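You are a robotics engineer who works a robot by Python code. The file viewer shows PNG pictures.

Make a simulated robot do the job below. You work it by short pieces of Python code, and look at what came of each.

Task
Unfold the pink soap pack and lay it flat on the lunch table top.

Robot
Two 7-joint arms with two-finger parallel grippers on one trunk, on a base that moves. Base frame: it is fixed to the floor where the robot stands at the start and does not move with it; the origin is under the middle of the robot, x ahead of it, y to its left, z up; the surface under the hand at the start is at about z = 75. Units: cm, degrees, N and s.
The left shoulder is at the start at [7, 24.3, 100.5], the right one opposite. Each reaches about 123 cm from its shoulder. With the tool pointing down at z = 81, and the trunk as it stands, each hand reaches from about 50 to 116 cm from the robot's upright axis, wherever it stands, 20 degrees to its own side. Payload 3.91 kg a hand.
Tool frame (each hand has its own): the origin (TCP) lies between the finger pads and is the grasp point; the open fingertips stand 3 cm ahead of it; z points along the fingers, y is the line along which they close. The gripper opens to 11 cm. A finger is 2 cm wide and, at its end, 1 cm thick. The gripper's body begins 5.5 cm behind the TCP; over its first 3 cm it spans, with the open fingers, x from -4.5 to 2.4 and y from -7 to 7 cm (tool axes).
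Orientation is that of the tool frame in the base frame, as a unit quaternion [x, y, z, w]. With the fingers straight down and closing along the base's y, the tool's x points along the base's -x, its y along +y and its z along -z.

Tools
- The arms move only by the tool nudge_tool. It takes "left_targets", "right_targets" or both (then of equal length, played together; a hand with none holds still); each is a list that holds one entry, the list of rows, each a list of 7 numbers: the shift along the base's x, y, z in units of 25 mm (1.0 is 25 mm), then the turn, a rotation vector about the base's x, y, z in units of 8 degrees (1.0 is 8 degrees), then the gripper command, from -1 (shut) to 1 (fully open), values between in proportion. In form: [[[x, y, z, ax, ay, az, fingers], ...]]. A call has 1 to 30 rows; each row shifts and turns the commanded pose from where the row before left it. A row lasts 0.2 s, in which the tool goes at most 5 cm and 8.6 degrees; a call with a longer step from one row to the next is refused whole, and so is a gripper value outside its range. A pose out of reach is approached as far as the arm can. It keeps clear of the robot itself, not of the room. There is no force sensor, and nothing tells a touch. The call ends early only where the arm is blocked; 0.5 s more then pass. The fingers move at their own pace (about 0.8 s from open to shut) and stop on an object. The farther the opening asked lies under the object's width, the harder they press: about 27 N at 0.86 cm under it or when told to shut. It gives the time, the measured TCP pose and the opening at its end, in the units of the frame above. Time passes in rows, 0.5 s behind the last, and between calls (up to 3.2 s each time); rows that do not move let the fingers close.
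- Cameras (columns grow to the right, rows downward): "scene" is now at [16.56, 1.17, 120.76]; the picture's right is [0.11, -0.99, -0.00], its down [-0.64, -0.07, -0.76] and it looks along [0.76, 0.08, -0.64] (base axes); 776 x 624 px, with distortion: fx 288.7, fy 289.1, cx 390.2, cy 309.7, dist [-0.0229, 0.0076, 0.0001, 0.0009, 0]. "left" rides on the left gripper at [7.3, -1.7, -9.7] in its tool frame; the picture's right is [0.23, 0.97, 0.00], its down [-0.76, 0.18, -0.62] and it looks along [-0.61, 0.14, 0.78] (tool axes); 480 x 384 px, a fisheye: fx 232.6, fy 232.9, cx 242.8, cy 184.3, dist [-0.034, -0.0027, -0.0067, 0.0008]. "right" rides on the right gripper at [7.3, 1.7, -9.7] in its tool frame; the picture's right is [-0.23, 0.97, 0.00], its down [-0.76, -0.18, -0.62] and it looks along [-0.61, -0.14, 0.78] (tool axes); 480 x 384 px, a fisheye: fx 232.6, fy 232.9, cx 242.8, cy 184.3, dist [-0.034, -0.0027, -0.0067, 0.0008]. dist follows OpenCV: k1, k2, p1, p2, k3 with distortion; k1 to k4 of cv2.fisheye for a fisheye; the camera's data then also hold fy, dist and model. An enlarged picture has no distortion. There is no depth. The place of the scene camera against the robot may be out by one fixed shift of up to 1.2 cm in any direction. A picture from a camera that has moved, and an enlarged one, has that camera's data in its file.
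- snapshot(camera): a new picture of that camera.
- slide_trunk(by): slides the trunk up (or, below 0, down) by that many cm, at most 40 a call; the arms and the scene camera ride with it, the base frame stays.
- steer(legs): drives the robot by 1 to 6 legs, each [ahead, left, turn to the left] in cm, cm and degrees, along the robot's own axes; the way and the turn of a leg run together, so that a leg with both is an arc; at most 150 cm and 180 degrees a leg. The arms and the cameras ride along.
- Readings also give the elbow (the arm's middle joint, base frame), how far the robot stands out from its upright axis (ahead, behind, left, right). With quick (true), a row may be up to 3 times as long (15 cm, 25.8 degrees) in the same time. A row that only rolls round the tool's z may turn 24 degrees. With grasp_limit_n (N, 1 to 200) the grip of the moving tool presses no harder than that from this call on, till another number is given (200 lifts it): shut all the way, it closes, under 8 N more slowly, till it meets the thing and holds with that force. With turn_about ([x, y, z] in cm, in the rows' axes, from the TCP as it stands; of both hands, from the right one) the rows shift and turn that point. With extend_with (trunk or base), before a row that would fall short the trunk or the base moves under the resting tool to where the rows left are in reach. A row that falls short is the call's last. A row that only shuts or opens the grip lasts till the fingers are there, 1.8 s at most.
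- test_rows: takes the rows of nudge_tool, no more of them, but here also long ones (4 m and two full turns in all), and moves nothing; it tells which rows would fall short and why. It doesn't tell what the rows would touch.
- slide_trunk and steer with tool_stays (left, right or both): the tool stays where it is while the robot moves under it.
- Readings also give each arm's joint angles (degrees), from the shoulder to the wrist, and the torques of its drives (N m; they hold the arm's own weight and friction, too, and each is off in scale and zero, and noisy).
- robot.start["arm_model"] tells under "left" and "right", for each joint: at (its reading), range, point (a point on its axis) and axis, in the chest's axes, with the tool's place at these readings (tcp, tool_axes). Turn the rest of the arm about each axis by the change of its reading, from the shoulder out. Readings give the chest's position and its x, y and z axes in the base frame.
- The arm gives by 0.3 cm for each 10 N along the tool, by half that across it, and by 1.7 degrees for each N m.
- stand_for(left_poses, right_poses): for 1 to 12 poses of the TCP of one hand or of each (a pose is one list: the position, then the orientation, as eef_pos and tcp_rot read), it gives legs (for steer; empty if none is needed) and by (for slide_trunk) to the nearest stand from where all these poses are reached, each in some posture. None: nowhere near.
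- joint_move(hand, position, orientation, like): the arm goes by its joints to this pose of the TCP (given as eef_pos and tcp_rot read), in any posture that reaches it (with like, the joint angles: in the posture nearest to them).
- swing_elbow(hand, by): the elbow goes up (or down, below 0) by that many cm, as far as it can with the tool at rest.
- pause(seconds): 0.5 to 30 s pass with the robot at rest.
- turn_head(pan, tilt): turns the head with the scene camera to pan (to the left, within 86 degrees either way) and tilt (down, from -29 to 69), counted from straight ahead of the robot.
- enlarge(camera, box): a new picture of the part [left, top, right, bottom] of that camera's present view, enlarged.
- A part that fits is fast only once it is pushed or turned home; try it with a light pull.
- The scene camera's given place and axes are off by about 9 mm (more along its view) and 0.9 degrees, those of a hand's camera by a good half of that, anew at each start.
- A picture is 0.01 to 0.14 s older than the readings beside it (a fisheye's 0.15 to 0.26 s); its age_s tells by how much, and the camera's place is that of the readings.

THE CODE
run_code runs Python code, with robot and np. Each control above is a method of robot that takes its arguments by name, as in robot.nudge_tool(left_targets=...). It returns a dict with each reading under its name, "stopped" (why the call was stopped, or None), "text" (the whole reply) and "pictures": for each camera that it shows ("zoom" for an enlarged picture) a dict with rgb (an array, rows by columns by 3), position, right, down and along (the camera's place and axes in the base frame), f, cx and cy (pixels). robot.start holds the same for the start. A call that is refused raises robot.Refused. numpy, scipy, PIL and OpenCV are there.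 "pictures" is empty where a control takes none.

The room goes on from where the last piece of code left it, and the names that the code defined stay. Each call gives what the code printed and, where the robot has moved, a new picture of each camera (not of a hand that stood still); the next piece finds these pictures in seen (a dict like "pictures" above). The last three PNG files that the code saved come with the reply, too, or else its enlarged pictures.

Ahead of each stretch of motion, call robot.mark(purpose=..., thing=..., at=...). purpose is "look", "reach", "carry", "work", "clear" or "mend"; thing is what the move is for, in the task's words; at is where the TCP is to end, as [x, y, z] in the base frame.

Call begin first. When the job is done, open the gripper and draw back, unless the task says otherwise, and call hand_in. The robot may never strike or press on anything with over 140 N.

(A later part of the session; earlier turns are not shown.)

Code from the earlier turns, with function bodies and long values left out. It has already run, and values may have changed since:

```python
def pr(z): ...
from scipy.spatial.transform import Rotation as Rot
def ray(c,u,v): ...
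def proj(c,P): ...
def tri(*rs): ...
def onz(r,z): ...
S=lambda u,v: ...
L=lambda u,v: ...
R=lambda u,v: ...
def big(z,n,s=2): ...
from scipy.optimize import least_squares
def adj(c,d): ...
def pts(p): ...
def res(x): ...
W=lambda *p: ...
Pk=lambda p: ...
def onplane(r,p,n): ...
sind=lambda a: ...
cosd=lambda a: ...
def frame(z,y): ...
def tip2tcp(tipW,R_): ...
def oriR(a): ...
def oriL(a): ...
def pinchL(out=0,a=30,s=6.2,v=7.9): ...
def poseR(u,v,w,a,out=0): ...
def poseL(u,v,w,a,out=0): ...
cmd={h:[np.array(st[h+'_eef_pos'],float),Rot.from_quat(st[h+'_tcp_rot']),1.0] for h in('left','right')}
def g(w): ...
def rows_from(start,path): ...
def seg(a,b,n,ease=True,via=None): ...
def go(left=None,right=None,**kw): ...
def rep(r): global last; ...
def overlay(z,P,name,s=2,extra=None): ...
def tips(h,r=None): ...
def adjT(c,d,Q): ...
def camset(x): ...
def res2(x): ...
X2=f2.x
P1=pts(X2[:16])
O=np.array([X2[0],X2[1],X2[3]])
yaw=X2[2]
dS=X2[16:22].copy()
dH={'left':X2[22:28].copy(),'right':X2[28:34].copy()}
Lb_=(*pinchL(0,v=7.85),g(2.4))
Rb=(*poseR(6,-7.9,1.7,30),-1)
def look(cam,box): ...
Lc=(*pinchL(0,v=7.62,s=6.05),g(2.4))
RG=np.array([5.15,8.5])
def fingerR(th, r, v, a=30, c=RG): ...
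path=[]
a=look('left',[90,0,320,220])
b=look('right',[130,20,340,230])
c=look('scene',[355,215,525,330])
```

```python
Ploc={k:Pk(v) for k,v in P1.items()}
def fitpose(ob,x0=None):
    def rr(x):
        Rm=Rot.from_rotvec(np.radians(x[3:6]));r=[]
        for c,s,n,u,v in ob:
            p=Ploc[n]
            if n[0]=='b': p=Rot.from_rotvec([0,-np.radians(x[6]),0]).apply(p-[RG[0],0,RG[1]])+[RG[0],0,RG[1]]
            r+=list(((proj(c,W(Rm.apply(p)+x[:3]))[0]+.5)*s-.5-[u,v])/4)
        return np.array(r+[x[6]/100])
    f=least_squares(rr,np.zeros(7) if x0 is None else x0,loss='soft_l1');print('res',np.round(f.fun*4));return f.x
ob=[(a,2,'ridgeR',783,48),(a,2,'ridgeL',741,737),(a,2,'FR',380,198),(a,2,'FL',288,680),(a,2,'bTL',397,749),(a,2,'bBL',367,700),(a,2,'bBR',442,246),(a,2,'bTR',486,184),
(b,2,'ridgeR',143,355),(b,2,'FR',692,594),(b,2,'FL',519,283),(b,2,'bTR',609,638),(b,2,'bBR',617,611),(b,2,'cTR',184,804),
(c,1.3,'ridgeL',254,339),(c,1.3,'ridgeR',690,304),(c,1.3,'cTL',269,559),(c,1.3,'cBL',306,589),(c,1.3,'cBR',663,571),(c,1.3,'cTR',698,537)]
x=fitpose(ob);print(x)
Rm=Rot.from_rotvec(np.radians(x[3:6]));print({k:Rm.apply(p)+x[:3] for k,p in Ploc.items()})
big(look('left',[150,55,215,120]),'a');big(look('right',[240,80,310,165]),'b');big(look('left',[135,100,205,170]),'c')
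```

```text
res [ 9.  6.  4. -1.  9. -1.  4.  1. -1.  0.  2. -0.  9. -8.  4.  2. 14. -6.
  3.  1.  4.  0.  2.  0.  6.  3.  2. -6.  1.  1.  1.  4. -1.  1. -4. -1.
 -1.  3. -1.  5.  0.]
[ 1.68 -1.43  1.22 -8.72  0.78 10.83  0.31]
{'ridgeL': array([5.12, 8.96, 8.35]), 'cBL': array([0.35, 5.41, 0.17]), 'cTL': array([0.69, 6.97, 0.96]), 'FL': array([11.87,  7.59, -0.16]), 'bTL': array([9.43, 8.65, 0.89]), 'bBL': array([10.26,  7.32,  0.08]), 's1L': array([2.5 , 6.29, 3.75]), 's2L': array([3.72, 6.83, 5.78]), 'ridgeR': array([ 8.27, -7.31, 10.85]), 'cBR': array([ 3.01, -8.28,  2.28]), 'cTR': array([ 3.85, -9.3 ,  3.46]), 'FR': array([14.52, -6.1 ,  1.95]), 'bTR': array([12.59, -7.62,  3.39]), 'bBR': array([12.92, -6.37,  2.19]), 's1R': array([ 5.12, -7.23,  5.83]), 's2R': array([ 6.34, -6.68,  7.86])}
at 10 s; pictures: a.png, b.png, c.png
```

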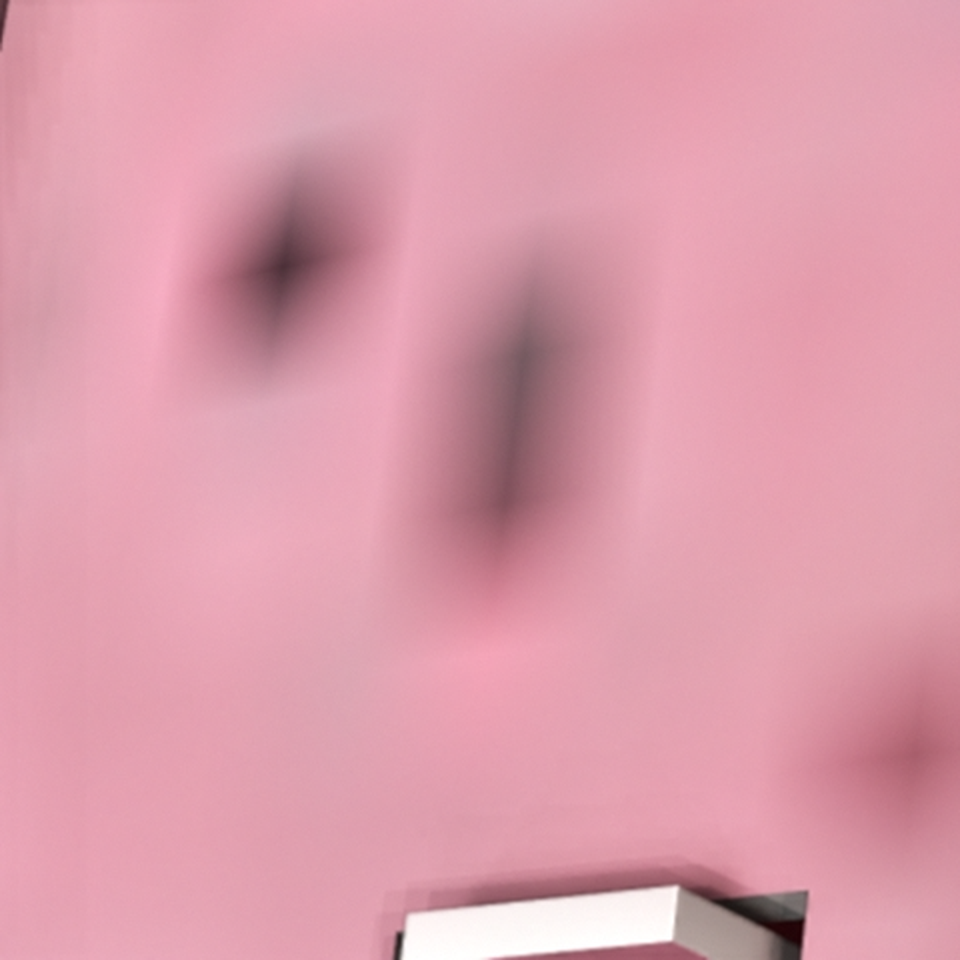

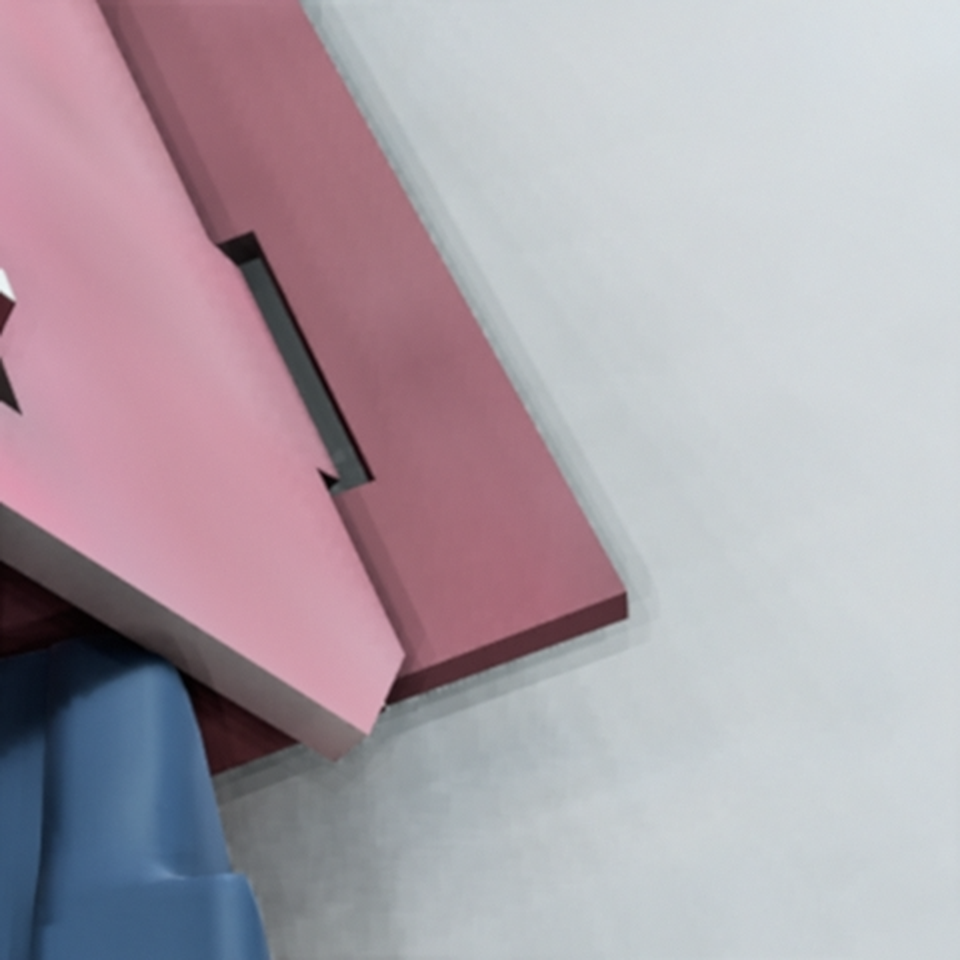

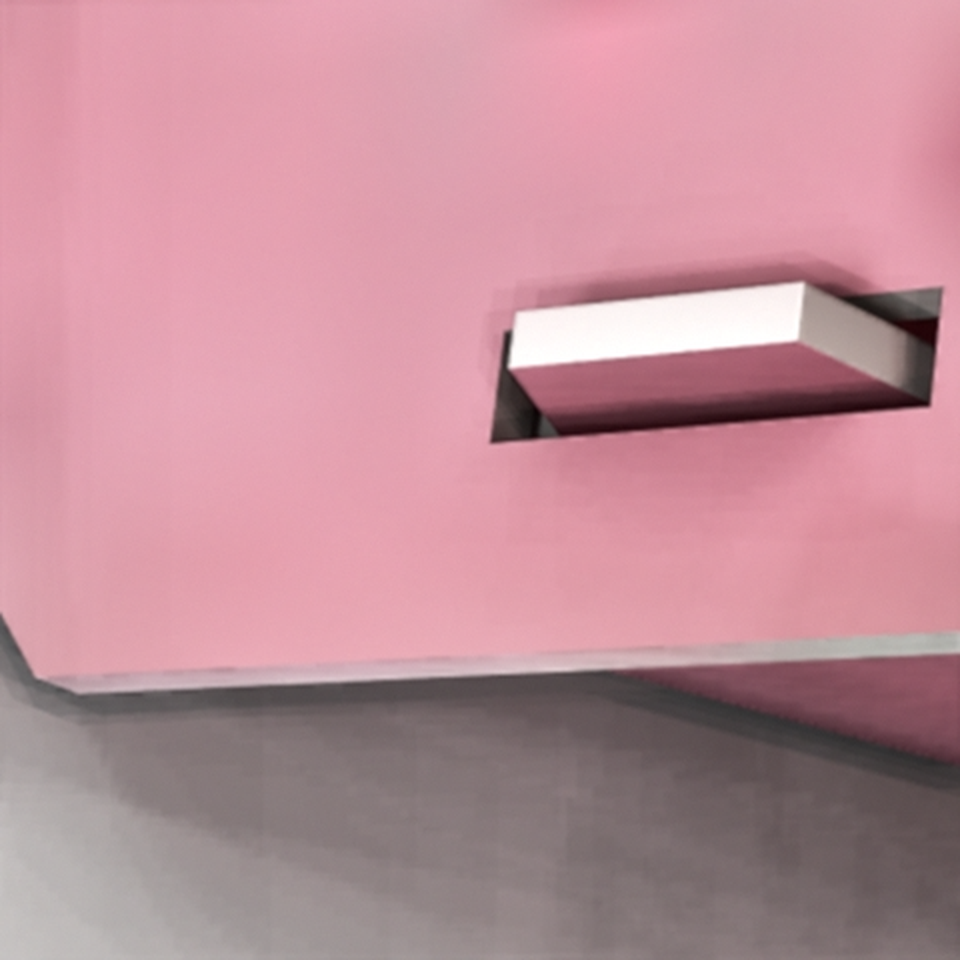

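```python
tipR=Pk(np.array(last['right_eef_pos'])+3*Rot.from_quat(last['right_tcp_rot']).apply([0,0,1]))
loc=Rm.inv().apply(tipR-x[:3]);print('R tip in the tilted pack',loc)
cBLw=W(Rm.apply(Ploc['cBL'])+x[:3]);FLw=W(Rm.apply(Ploc['FL'])+x[:3])
yaw=np.degrees(np.arctan2(*(FLw-cBLw)[[1,0]]));RP=Rot.from_euler('z',yaw,degrees=True).as_matrix()
z0=O[2];O=cBLw-RP@Ploc['cBL'];O[2]=z0;print(O,yaw)
Rd=(*poseR(loc[0]-0.3,-7.95,1.6,30),-1)
L0=tuple(cmd['left']);zt=L0[1].apply([0,0,1])
L1=(L0[0]-1.0*zt,L0[1],g(1.8));L2=(L0[0]-3.5*zt+[0,0,1],L0[1],g(1.8))
L3=(*poseL(5.1,0.5,11.4,60),-1)
lp=[(L0[0],L0[1],g(1.8)),(L0[0],L0[1],g(1.8)),L1,L2]+seg(L2,L3,9,via=L2[0]+[0,1,9])
rp=[tuple(cmd['right'])]+seg(cmd['right'],Rd,5)
for p in lp: print(Pk(p[0]+3*p[1].apply([0,0,1])))
print(np.abs(np.array(rows_from(cmd['left'],lp))).max(0))
robot.mark(purpose='mend',thing='pink soap pack',at=[float(v) for v in L3[0]])
r=go(lp,rp,grasp_limit_n=200)
P2={k:W(v) for k,v in Ploc.items()}
a=look('left',[90,20,390,260]);b=look('right',[130,10,350,230]);c=look('scene',[355,215,525,330])
overlay(a,P2,'a');overlay(b,P2,'b');overlay(c,{**P2,**tips('left')},'c',1.3)
```

```text
R tip in the tilted pack [ 7.56 -8.23  1.63]
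[70.11 -3.19 75.36] -2.308574667023401
[3.22 8.69 5.13]
[3.22 8.69 5.13]
[3.63 9.49 5.56]
[ 4.66 11.5   7.64]
[ 4.71 11.62  8.75]
[ 4.78 11.54 10.08]
[ 4.86 11.07 11.34]
[ 4.93 10.09 12.29]
[ 5.    8.57 12.81]
[ 5.05  6.6  12.86]
[ 5.08  4.38 12.52]
[ 5.1   2.22 11.96]
[ 5.1  0.5 11.4]
[0.44 0.94 0.83 0.43 0.58 0.04 1.  ]
stopped None t 13.4
left tcp [75.15 -1.31 89.68] err [-0.13  0.09  0.32] rot [ 0.08  0.12 -0.07] tip(pack) [ 4.96  0.59 11.72] w 0.0 
   elbow [52.16, 52.87, 108.82] q [100.9, 36.0, -97.1, 104.4, 111.9, -60.1, 151.2] tq [45.71, -1.29, 25.71, 4.09, 0.46, 0.99, 0.66]
right tcp [ 76.82 -14.11  78.55] err [-0.11 -0.09  0.09] rot [ 0.1   0.15 -0.22] tip(pack) [ 7.15 -8.04  1.69] w 0.0 
   elbow [39.32, -65.24, 85.79] q [63.4, 52.8, -67.5, 104.7, 119.6, -51.0, 125.5] tq [36.52, 10.17, 22.81, 1.48, 1.02, 0.13, 0.12]
at 13 s; pictures: scene, right, left, a.png, b.png, c.png
```

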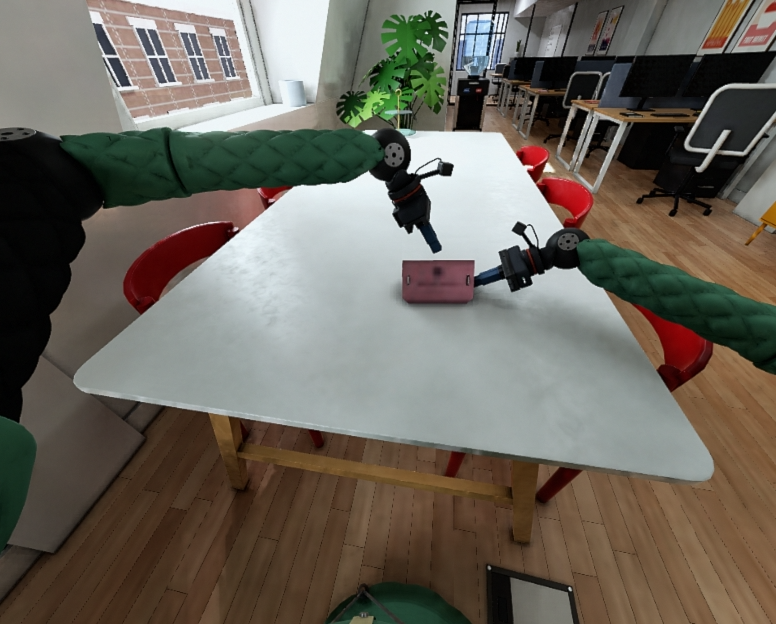

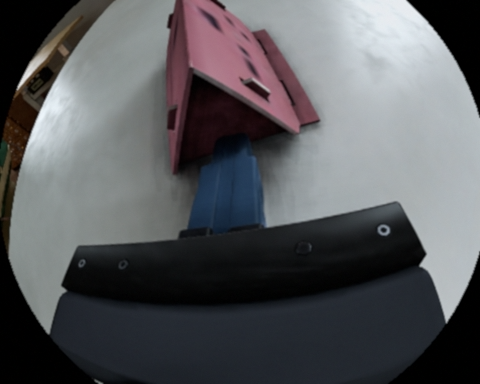

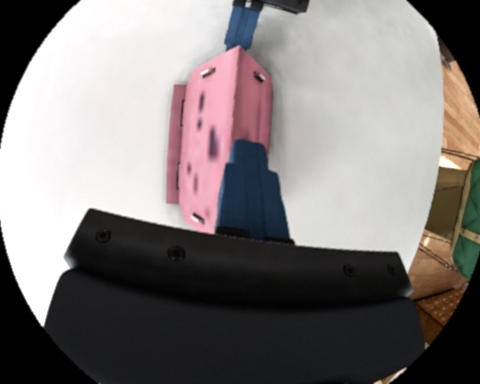

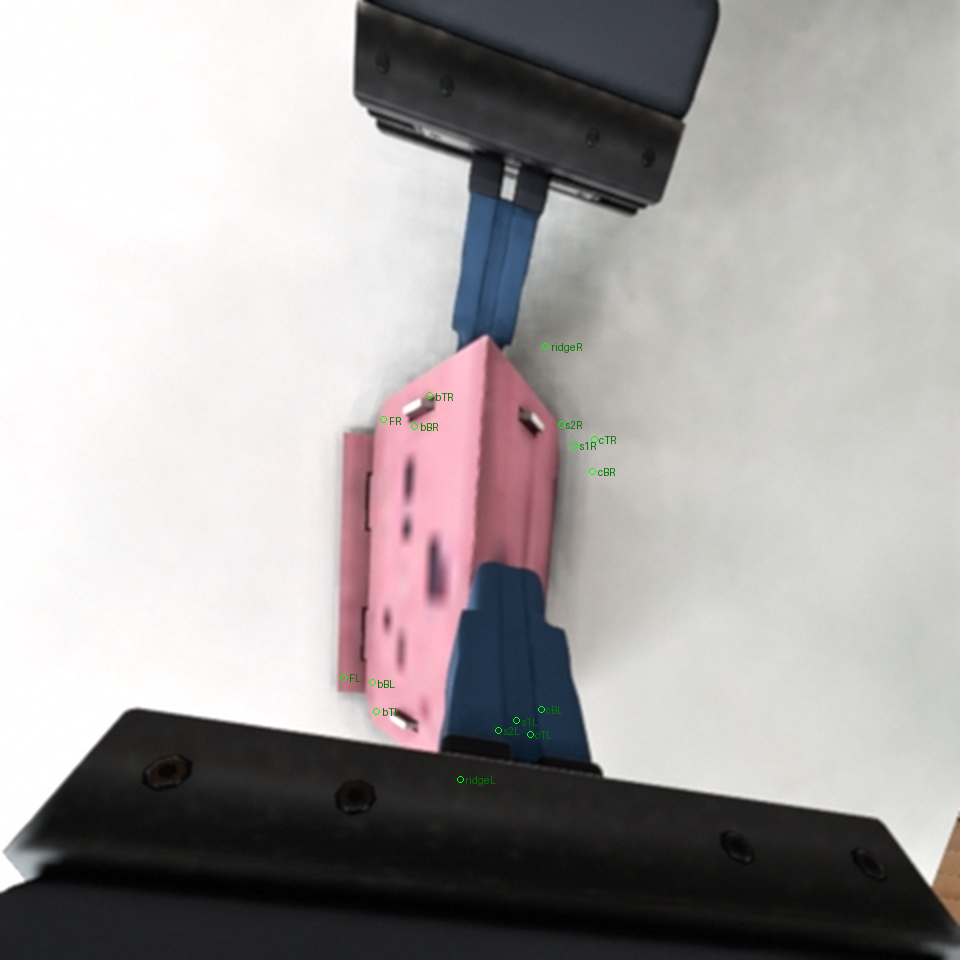

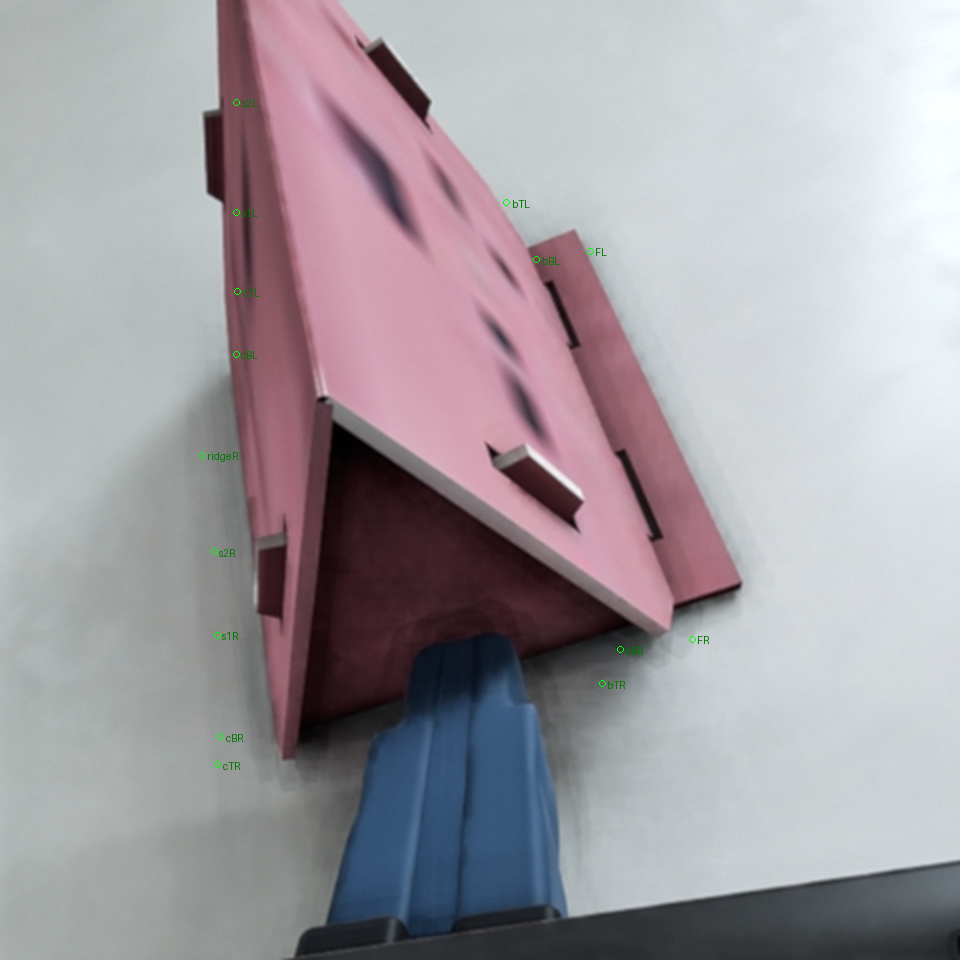

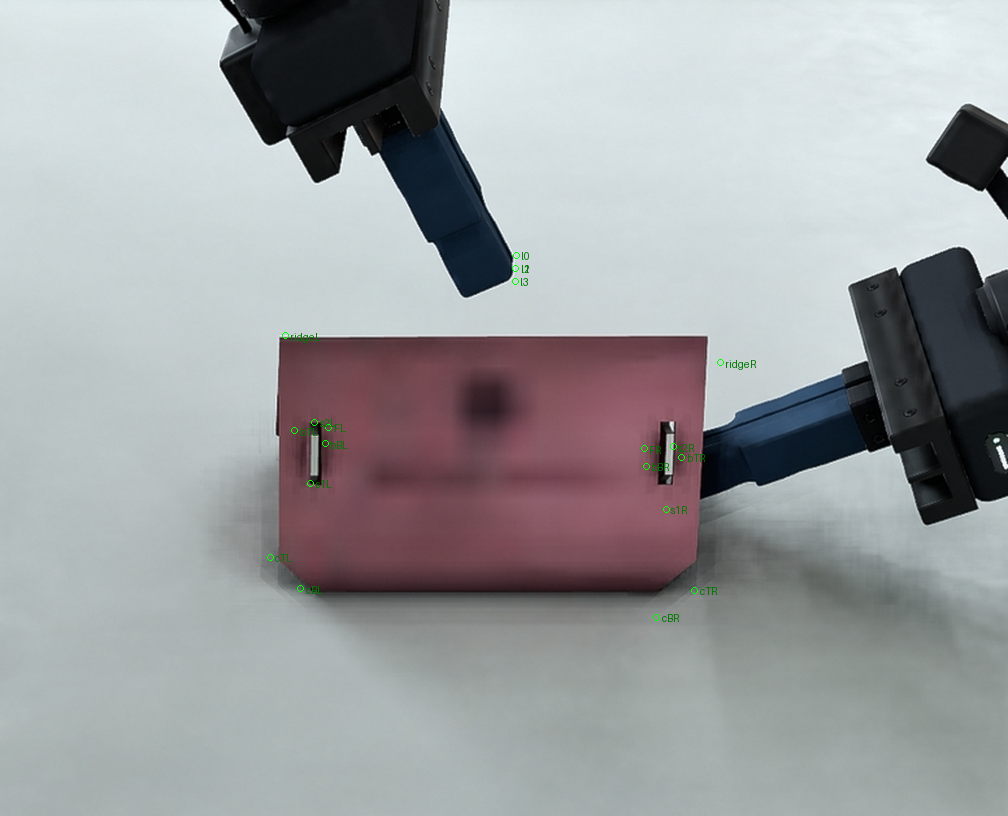

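```python
ob=[(a,2,'ridgeR',487,334),(a,2,'FR',345,433),(a,2,'FL',339,690),(a,2,'bBR',374,434),(a,2,'bBL',366,692),
(b,2,'ridgeR',322,397),(b,2,'FR',741,583),(b,2,'FL',576,231),(b,2,'bTR',669,629),(b,2,'bBR',674,603),(b,2,'cTR',282,757),
(c,1.3,'ridgeL',279,337),(c,1.3,'ridgeR',707,337),(c,1.3,'cTL',280,562),(c,1.3,'cBL',313,591),(c,1.3,'cBR',661,591),(c,1.3,'cTR',696,561)]
x=fitpose(ob);print(x)
def setframe(x):
    global O,yaw,RP
    On=W(x[0],x[1],0);yaw+=x[5];O=On;RP=Rot.from_euler('z',yaw,degrees=True).as_matrix();print('frame',O,yaw)
setframe(x)
def tipof(h): return Pk(np.array(last[h+'_eef_pos'])+3*Rot.from_quat(last[h+'_tcp_rot']).apply([0,0,1]))
print(tipof('left'),tipof('right'))
```

```text
res [14.  7.  8.  0.  6.  4. 10.  2.  7.  4.  1. -2.  4.  2.  2. -1.  2.  3.
  2. -1.  0.  1.  0.  1.  3.  1. -2. -2. -3. -1.  2.  1.  2.  2.  0.]
[ 0.68 -0.35  0.09 -0.06 -0.12  6.62  0.12]
frame [70.78 -3.57 75.36] 4.310653218555722
[ 4.35  0.44 11.72] [ 5.54 -8.38  1.69]
at 13 s; pictures: none, as the robot has not moved
```

```python
La=(*poseL(5.3,-3,9.7,60),-1);Lb_=(*poseL(5.3,-3,8.45,60),-1)
Rb=(*poseR(6.3,-7.82,1.7,30),-1)
robot.mark(purpose='reach',thing='pink soap pack',at=[float(v) for v in Lb_[0]])
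r=go(seg(cmd['left'],La,4,via=La[0]+[0,0,1.3])+seg(La,Lb_,4),seg(cmd['right'],Rb,4))
P2={k:W(v) for k,v in Ploc.items()}
a=look('left',[130,30,350,240]);b=look('right',[130,10,350,230]);c=look('scene',[355,215,525,330])
overlay(a,P2,'a');overlay(b,P2,'b');overlay(c,{**P2,**tips('left')},'c',1.3)
```

```text
stopped None t 15.1
left tcp [76.04 -4.57 86.92] err [-0.14  0.1   0.51] rot [ 0.31  0.12 -0.14] tip(pack) [ 5.16 -2.88  8.95] w 0.0 
   elbow [53.73, 50.19, 108.89] q [101.0, 32.6, -99.9, 103.7, 107.2, -55.4, 160.6] tq [44.5, 0.29, 22.37, 4.18, -0.14, 0.68, 0.77]
right tcp [ 77.91 -13.54  78.78] err [ 0.07 -0.06  0.22] rot [ 0.13  0.01 -0.1 ] tip(pack) [ 6.37 -7.88  1.93] w 0.0 
   elbow [41.36, -63.31, 85.06] q [63.6, 50.0, -66.3, 100.6, 123.2, -57.8, 119.2] tq [37.65, 10.04, 22.89, 1.5, 1.26, -0.04, 0.02]
at 15 s; pictures: scene, right, left, a.png, b.png, c.png
```

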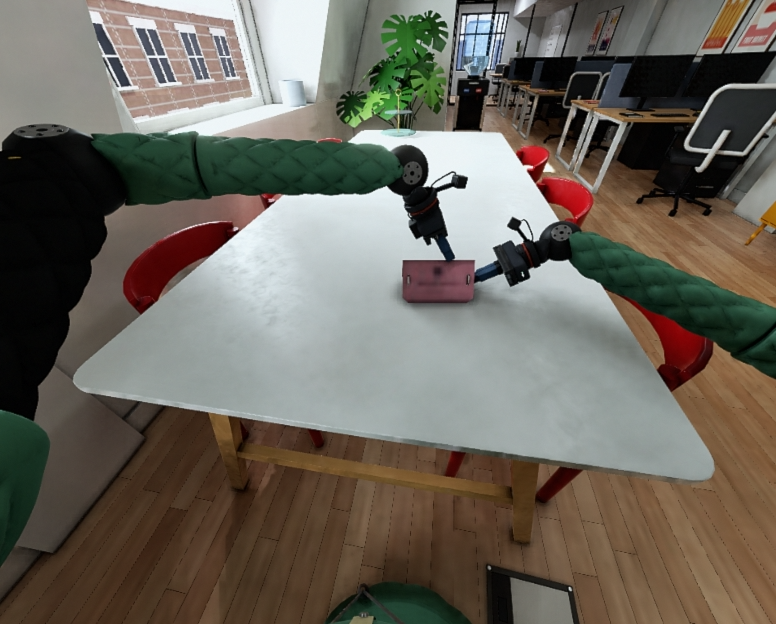

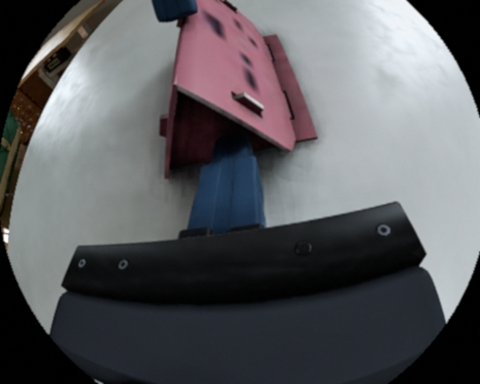

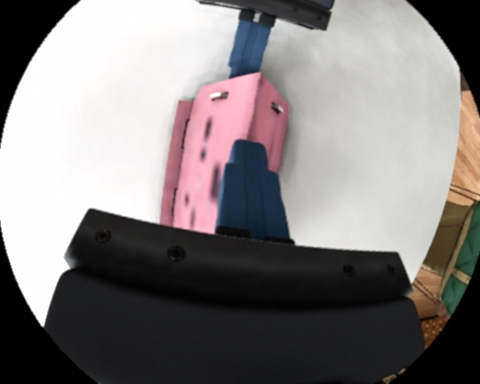

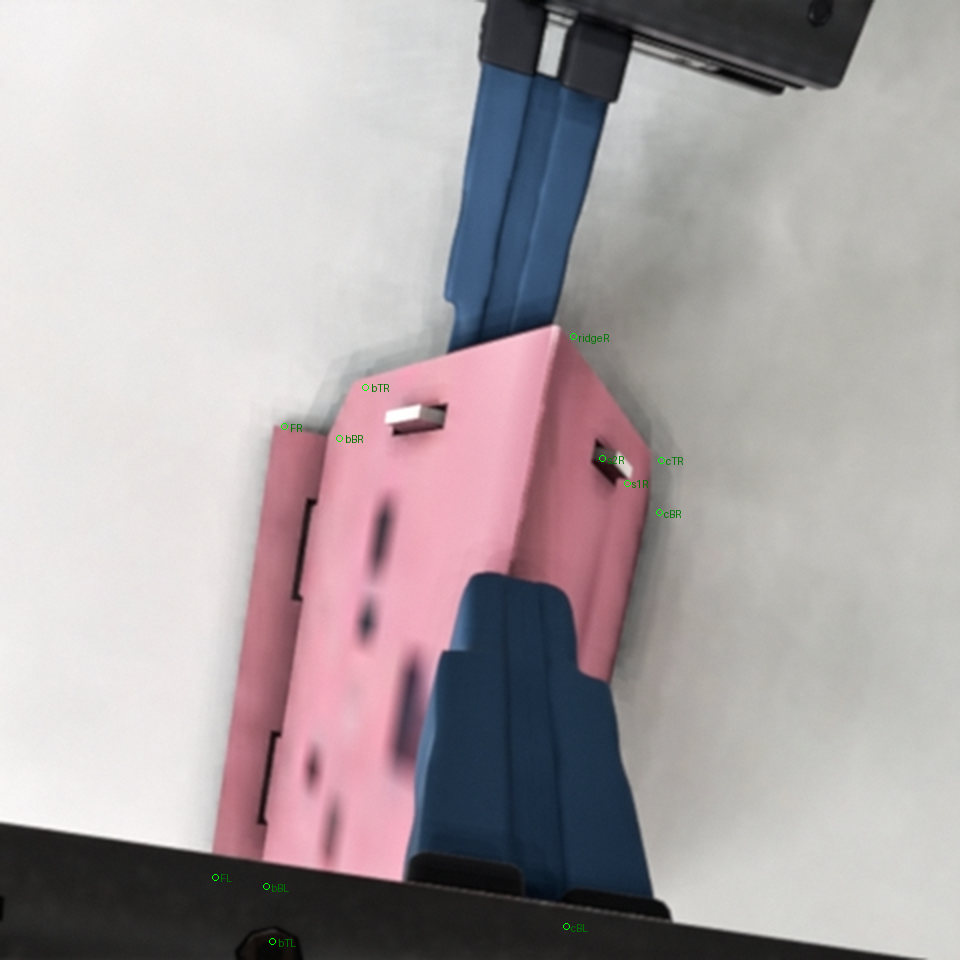

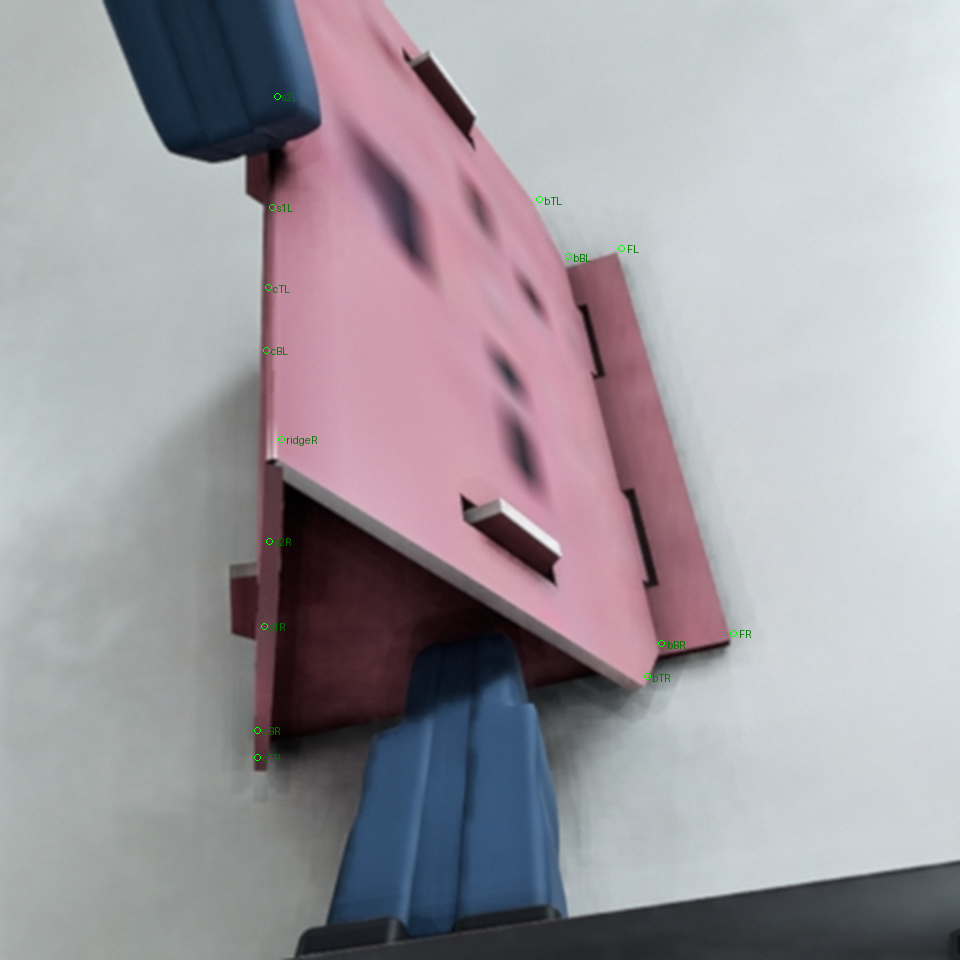

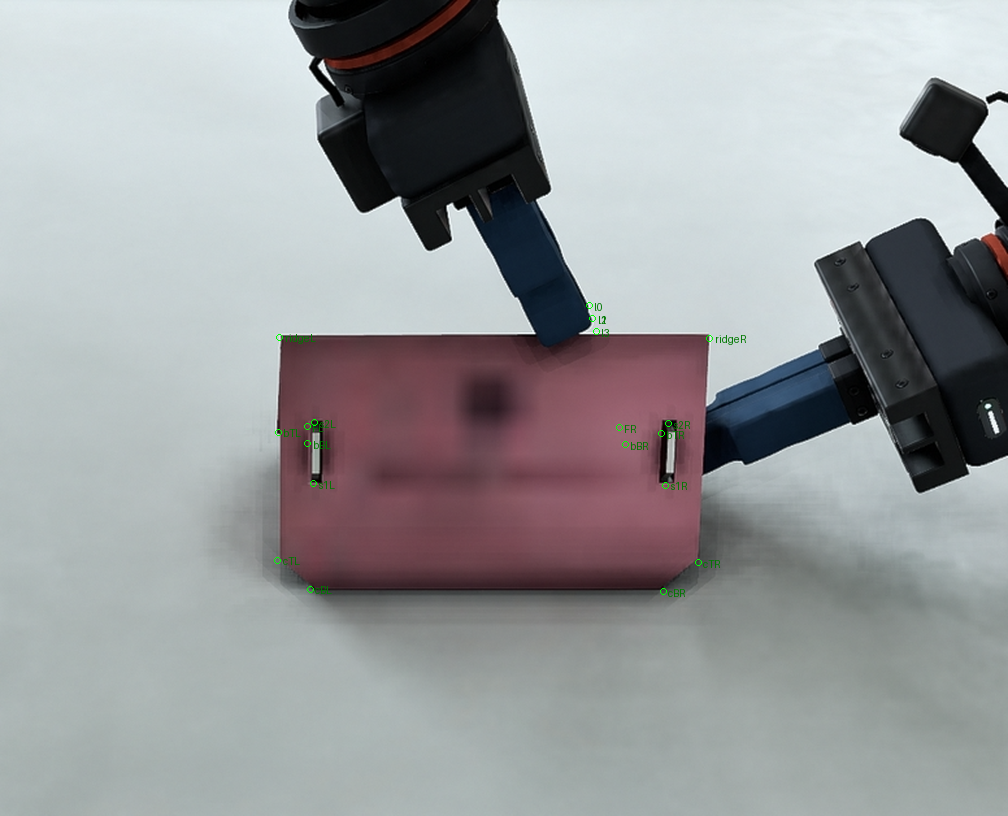

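```python
Lc=(*poseL(5.3,-3,8.1,60),-1)
path=[tuple(cmd['right'])]*1
for th,r_ in [(-61,6.7),(-58,6.8),(-54,6.9),(-50,7),(-46,7),(-42,7)]:
    p=fingerR(th,r_,-7.82);path.append((*p,-1))
robot.mark(purpose='work',thing='pink soap pack',at=[float(x) for x in path[-1][0]])
r=go([Lc],path)
a=look('left',[130,30,350,240]);b=look('right',[130,10,350,230]);c=look('scene',[355,215,525,330])
overlay(a,P2,'a');overlay(b,P2,'b');overlay(c,P2,'c',1.3)
```

```text
stopped None t 16.9
left tcp [76.33 -4.5  86.98] err [0.15 0.17 0.92] rot [-0.25 -0.68  0.4 ] tip(pack) [ 5.51 -2.86  9.03] w 0.0 
   elbow [53.88, 50.28, 109.01] q [100.9, 32.8, -99.8, 103.8, 106.5, -54.7, 160.8] tq [37.02, -2.36, 14.39, 9.29, 0.86, -1.49, 0.63]
right tcp [ 80.51 -13.12  78.86] err [-0.24  0.14 -0.24] rot [0.12 0.27 0.43] tip(pack) [ 8.96 -7.65  2.01] w 0.0 
   elbow [42.88, -61.62, 85.22] q [64.5, 47.3, -66.0, 96.2, 123.6, -60.2, 118.0] tq [45.72, 12.75, 28.21, -3.7, 0.85, 1.58, 0.02]
at 17 s; pictures: scene, right, a.png, b.png, c.png
```

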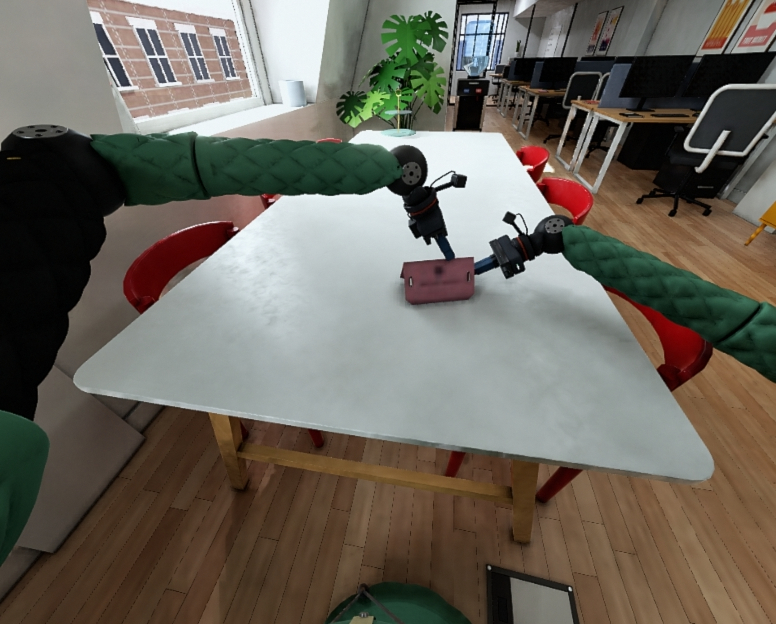

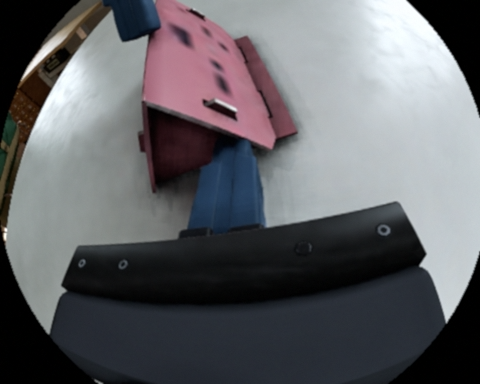

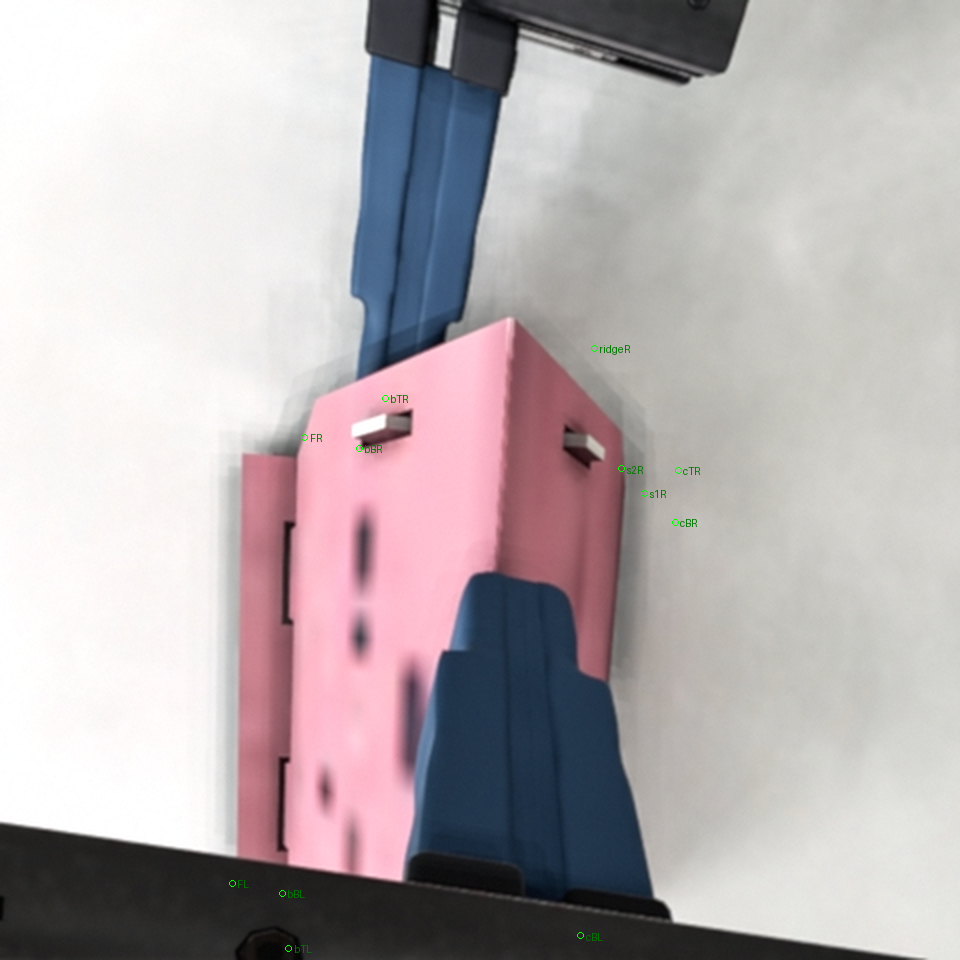

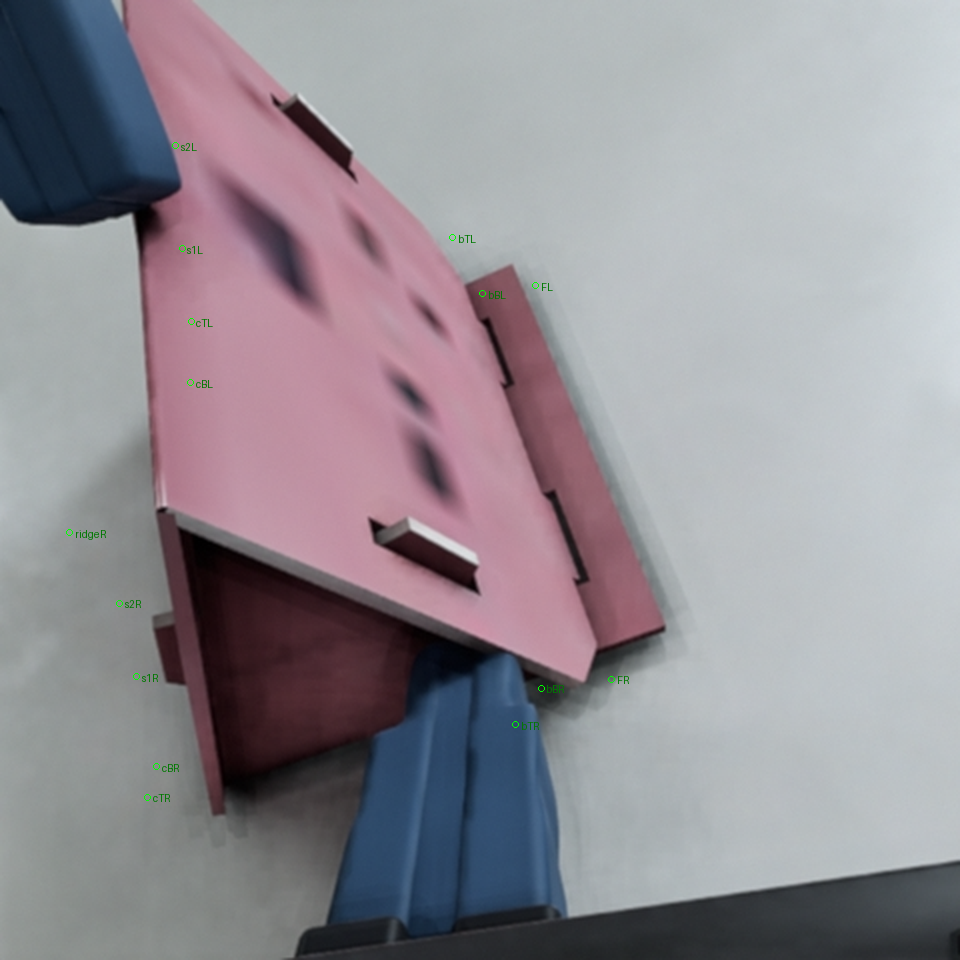

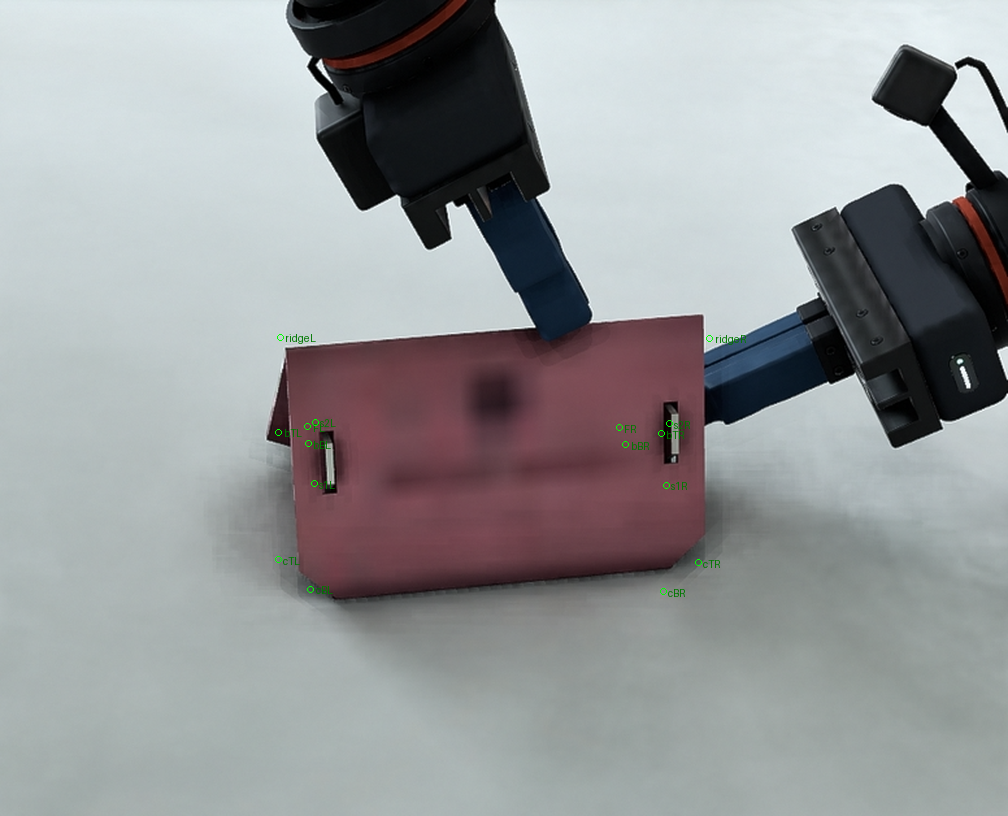

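```python
ob=[(a,2,'ridgeR',511,318),(a,2,'FR',243,454),(a,2,'bBR',297,457),(a,2,'bTR',316,398),(a,2,'cTR',620,428),
(b,2,'ridgeR',161,508),(b,2,'FR',665,626),(b,2,'FL',513,265),(b,2,'bTR',585,681),(b,2,'bBR',597,647),(b,2,'cTR',212,813),(b,2,'bBL',467,286),
(c,1.3,'ridgeL',286,349),(c,1.3,'ridgeR',702,315),(c,1.3,'cTL',300,570),(c,1.3,'cBL',334,598),(c,1.3,'cBR',672,568),(c,1.3,'cTR',705,536),(c,1.3,'bTL',267,439)]
x=fitpose(ob);print(x)
AM=robot.start['arm_model']
def fk(h,r):
    m=AM[h];q=np.array(r[h+'_joint angles'])-m['at'];pt=np.array(m['point'],float);ax=np.array(m['axis'],float);t=np.array(m['tcp'],float);ta=np.array(m['tool_axes'],float)
    for i in range(7):
        Rr=Rot.from_rotvec(ax[i]*np.radians(q[i]))
        pt[i+1:]=Rr.apply(pt[i+1:]-pt[i])+pt[i] if i<6 else pt[i+1:]
        if i<6: ax[i+1:]=Rr.apply(ax[i+1:])
        t=Rr.apply(t-pt[i])+pt[i];ta=Rr.apply(ta)
    tip=t+3*ta[2]
    return np.cross(ax,(tip-pt)/100),pt+r['chest position'],t+r['chest position']
def force(h,r,t0):
    J,_,_=fk(h,r);d=np.array(r[h+'_joint torques'])-t0;w=1/np.array([1.5,1,1,1,.2,.2,.2])
    F=np.linalg.lstsq(J*w[:,None],d*w,rcond=None)[0];return RP.T@F,d-J@F
print(fk('right',last)[2],force('right',last,np.array([37.65,10.04,22.89,0.5,1.0,0.2,0.02])))
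print(fk('left',last)[2],force('left',last,np.array([47,-0.5,26,4,0.3,0.9,0.66])))
big(look('right',[235,85,295,160]),'a');big(look('right',[135,105,255,200]),'b');big(look('left',[175,85,245,155]),'c')
```

```text
res [13.  4.  3. -2.  7. -1.  6.  3.  8.  4.  6. -5.  5.  0.  2.  0.  3.  0.
  3. -1.  3.  1. -4. -5.  1. -0.  4.  1.  1.  2.  1. -0.  5. -0.  3.  0.
  3. -2. -0.]
[ 0.62 -0.9  -0.08 -0.11 -2.09  8.23 -0.09]
[ 79.91 -13.17  80.61] (array([ 6.17, -4.58,  6.14]), array([ 2.21, -0.82, -0.08, -0.66, -0.09, -0.13,  0.  ]))
[75.51 -4.62 88.54] (array([ -6.1 ,   1.72, -16.03]), array([ 1.93,  0.13, -1.18,  0.41,  0.  ,  0.06, -0.03]))
at 17 s; pictures: a.png, b.png, c.png
```

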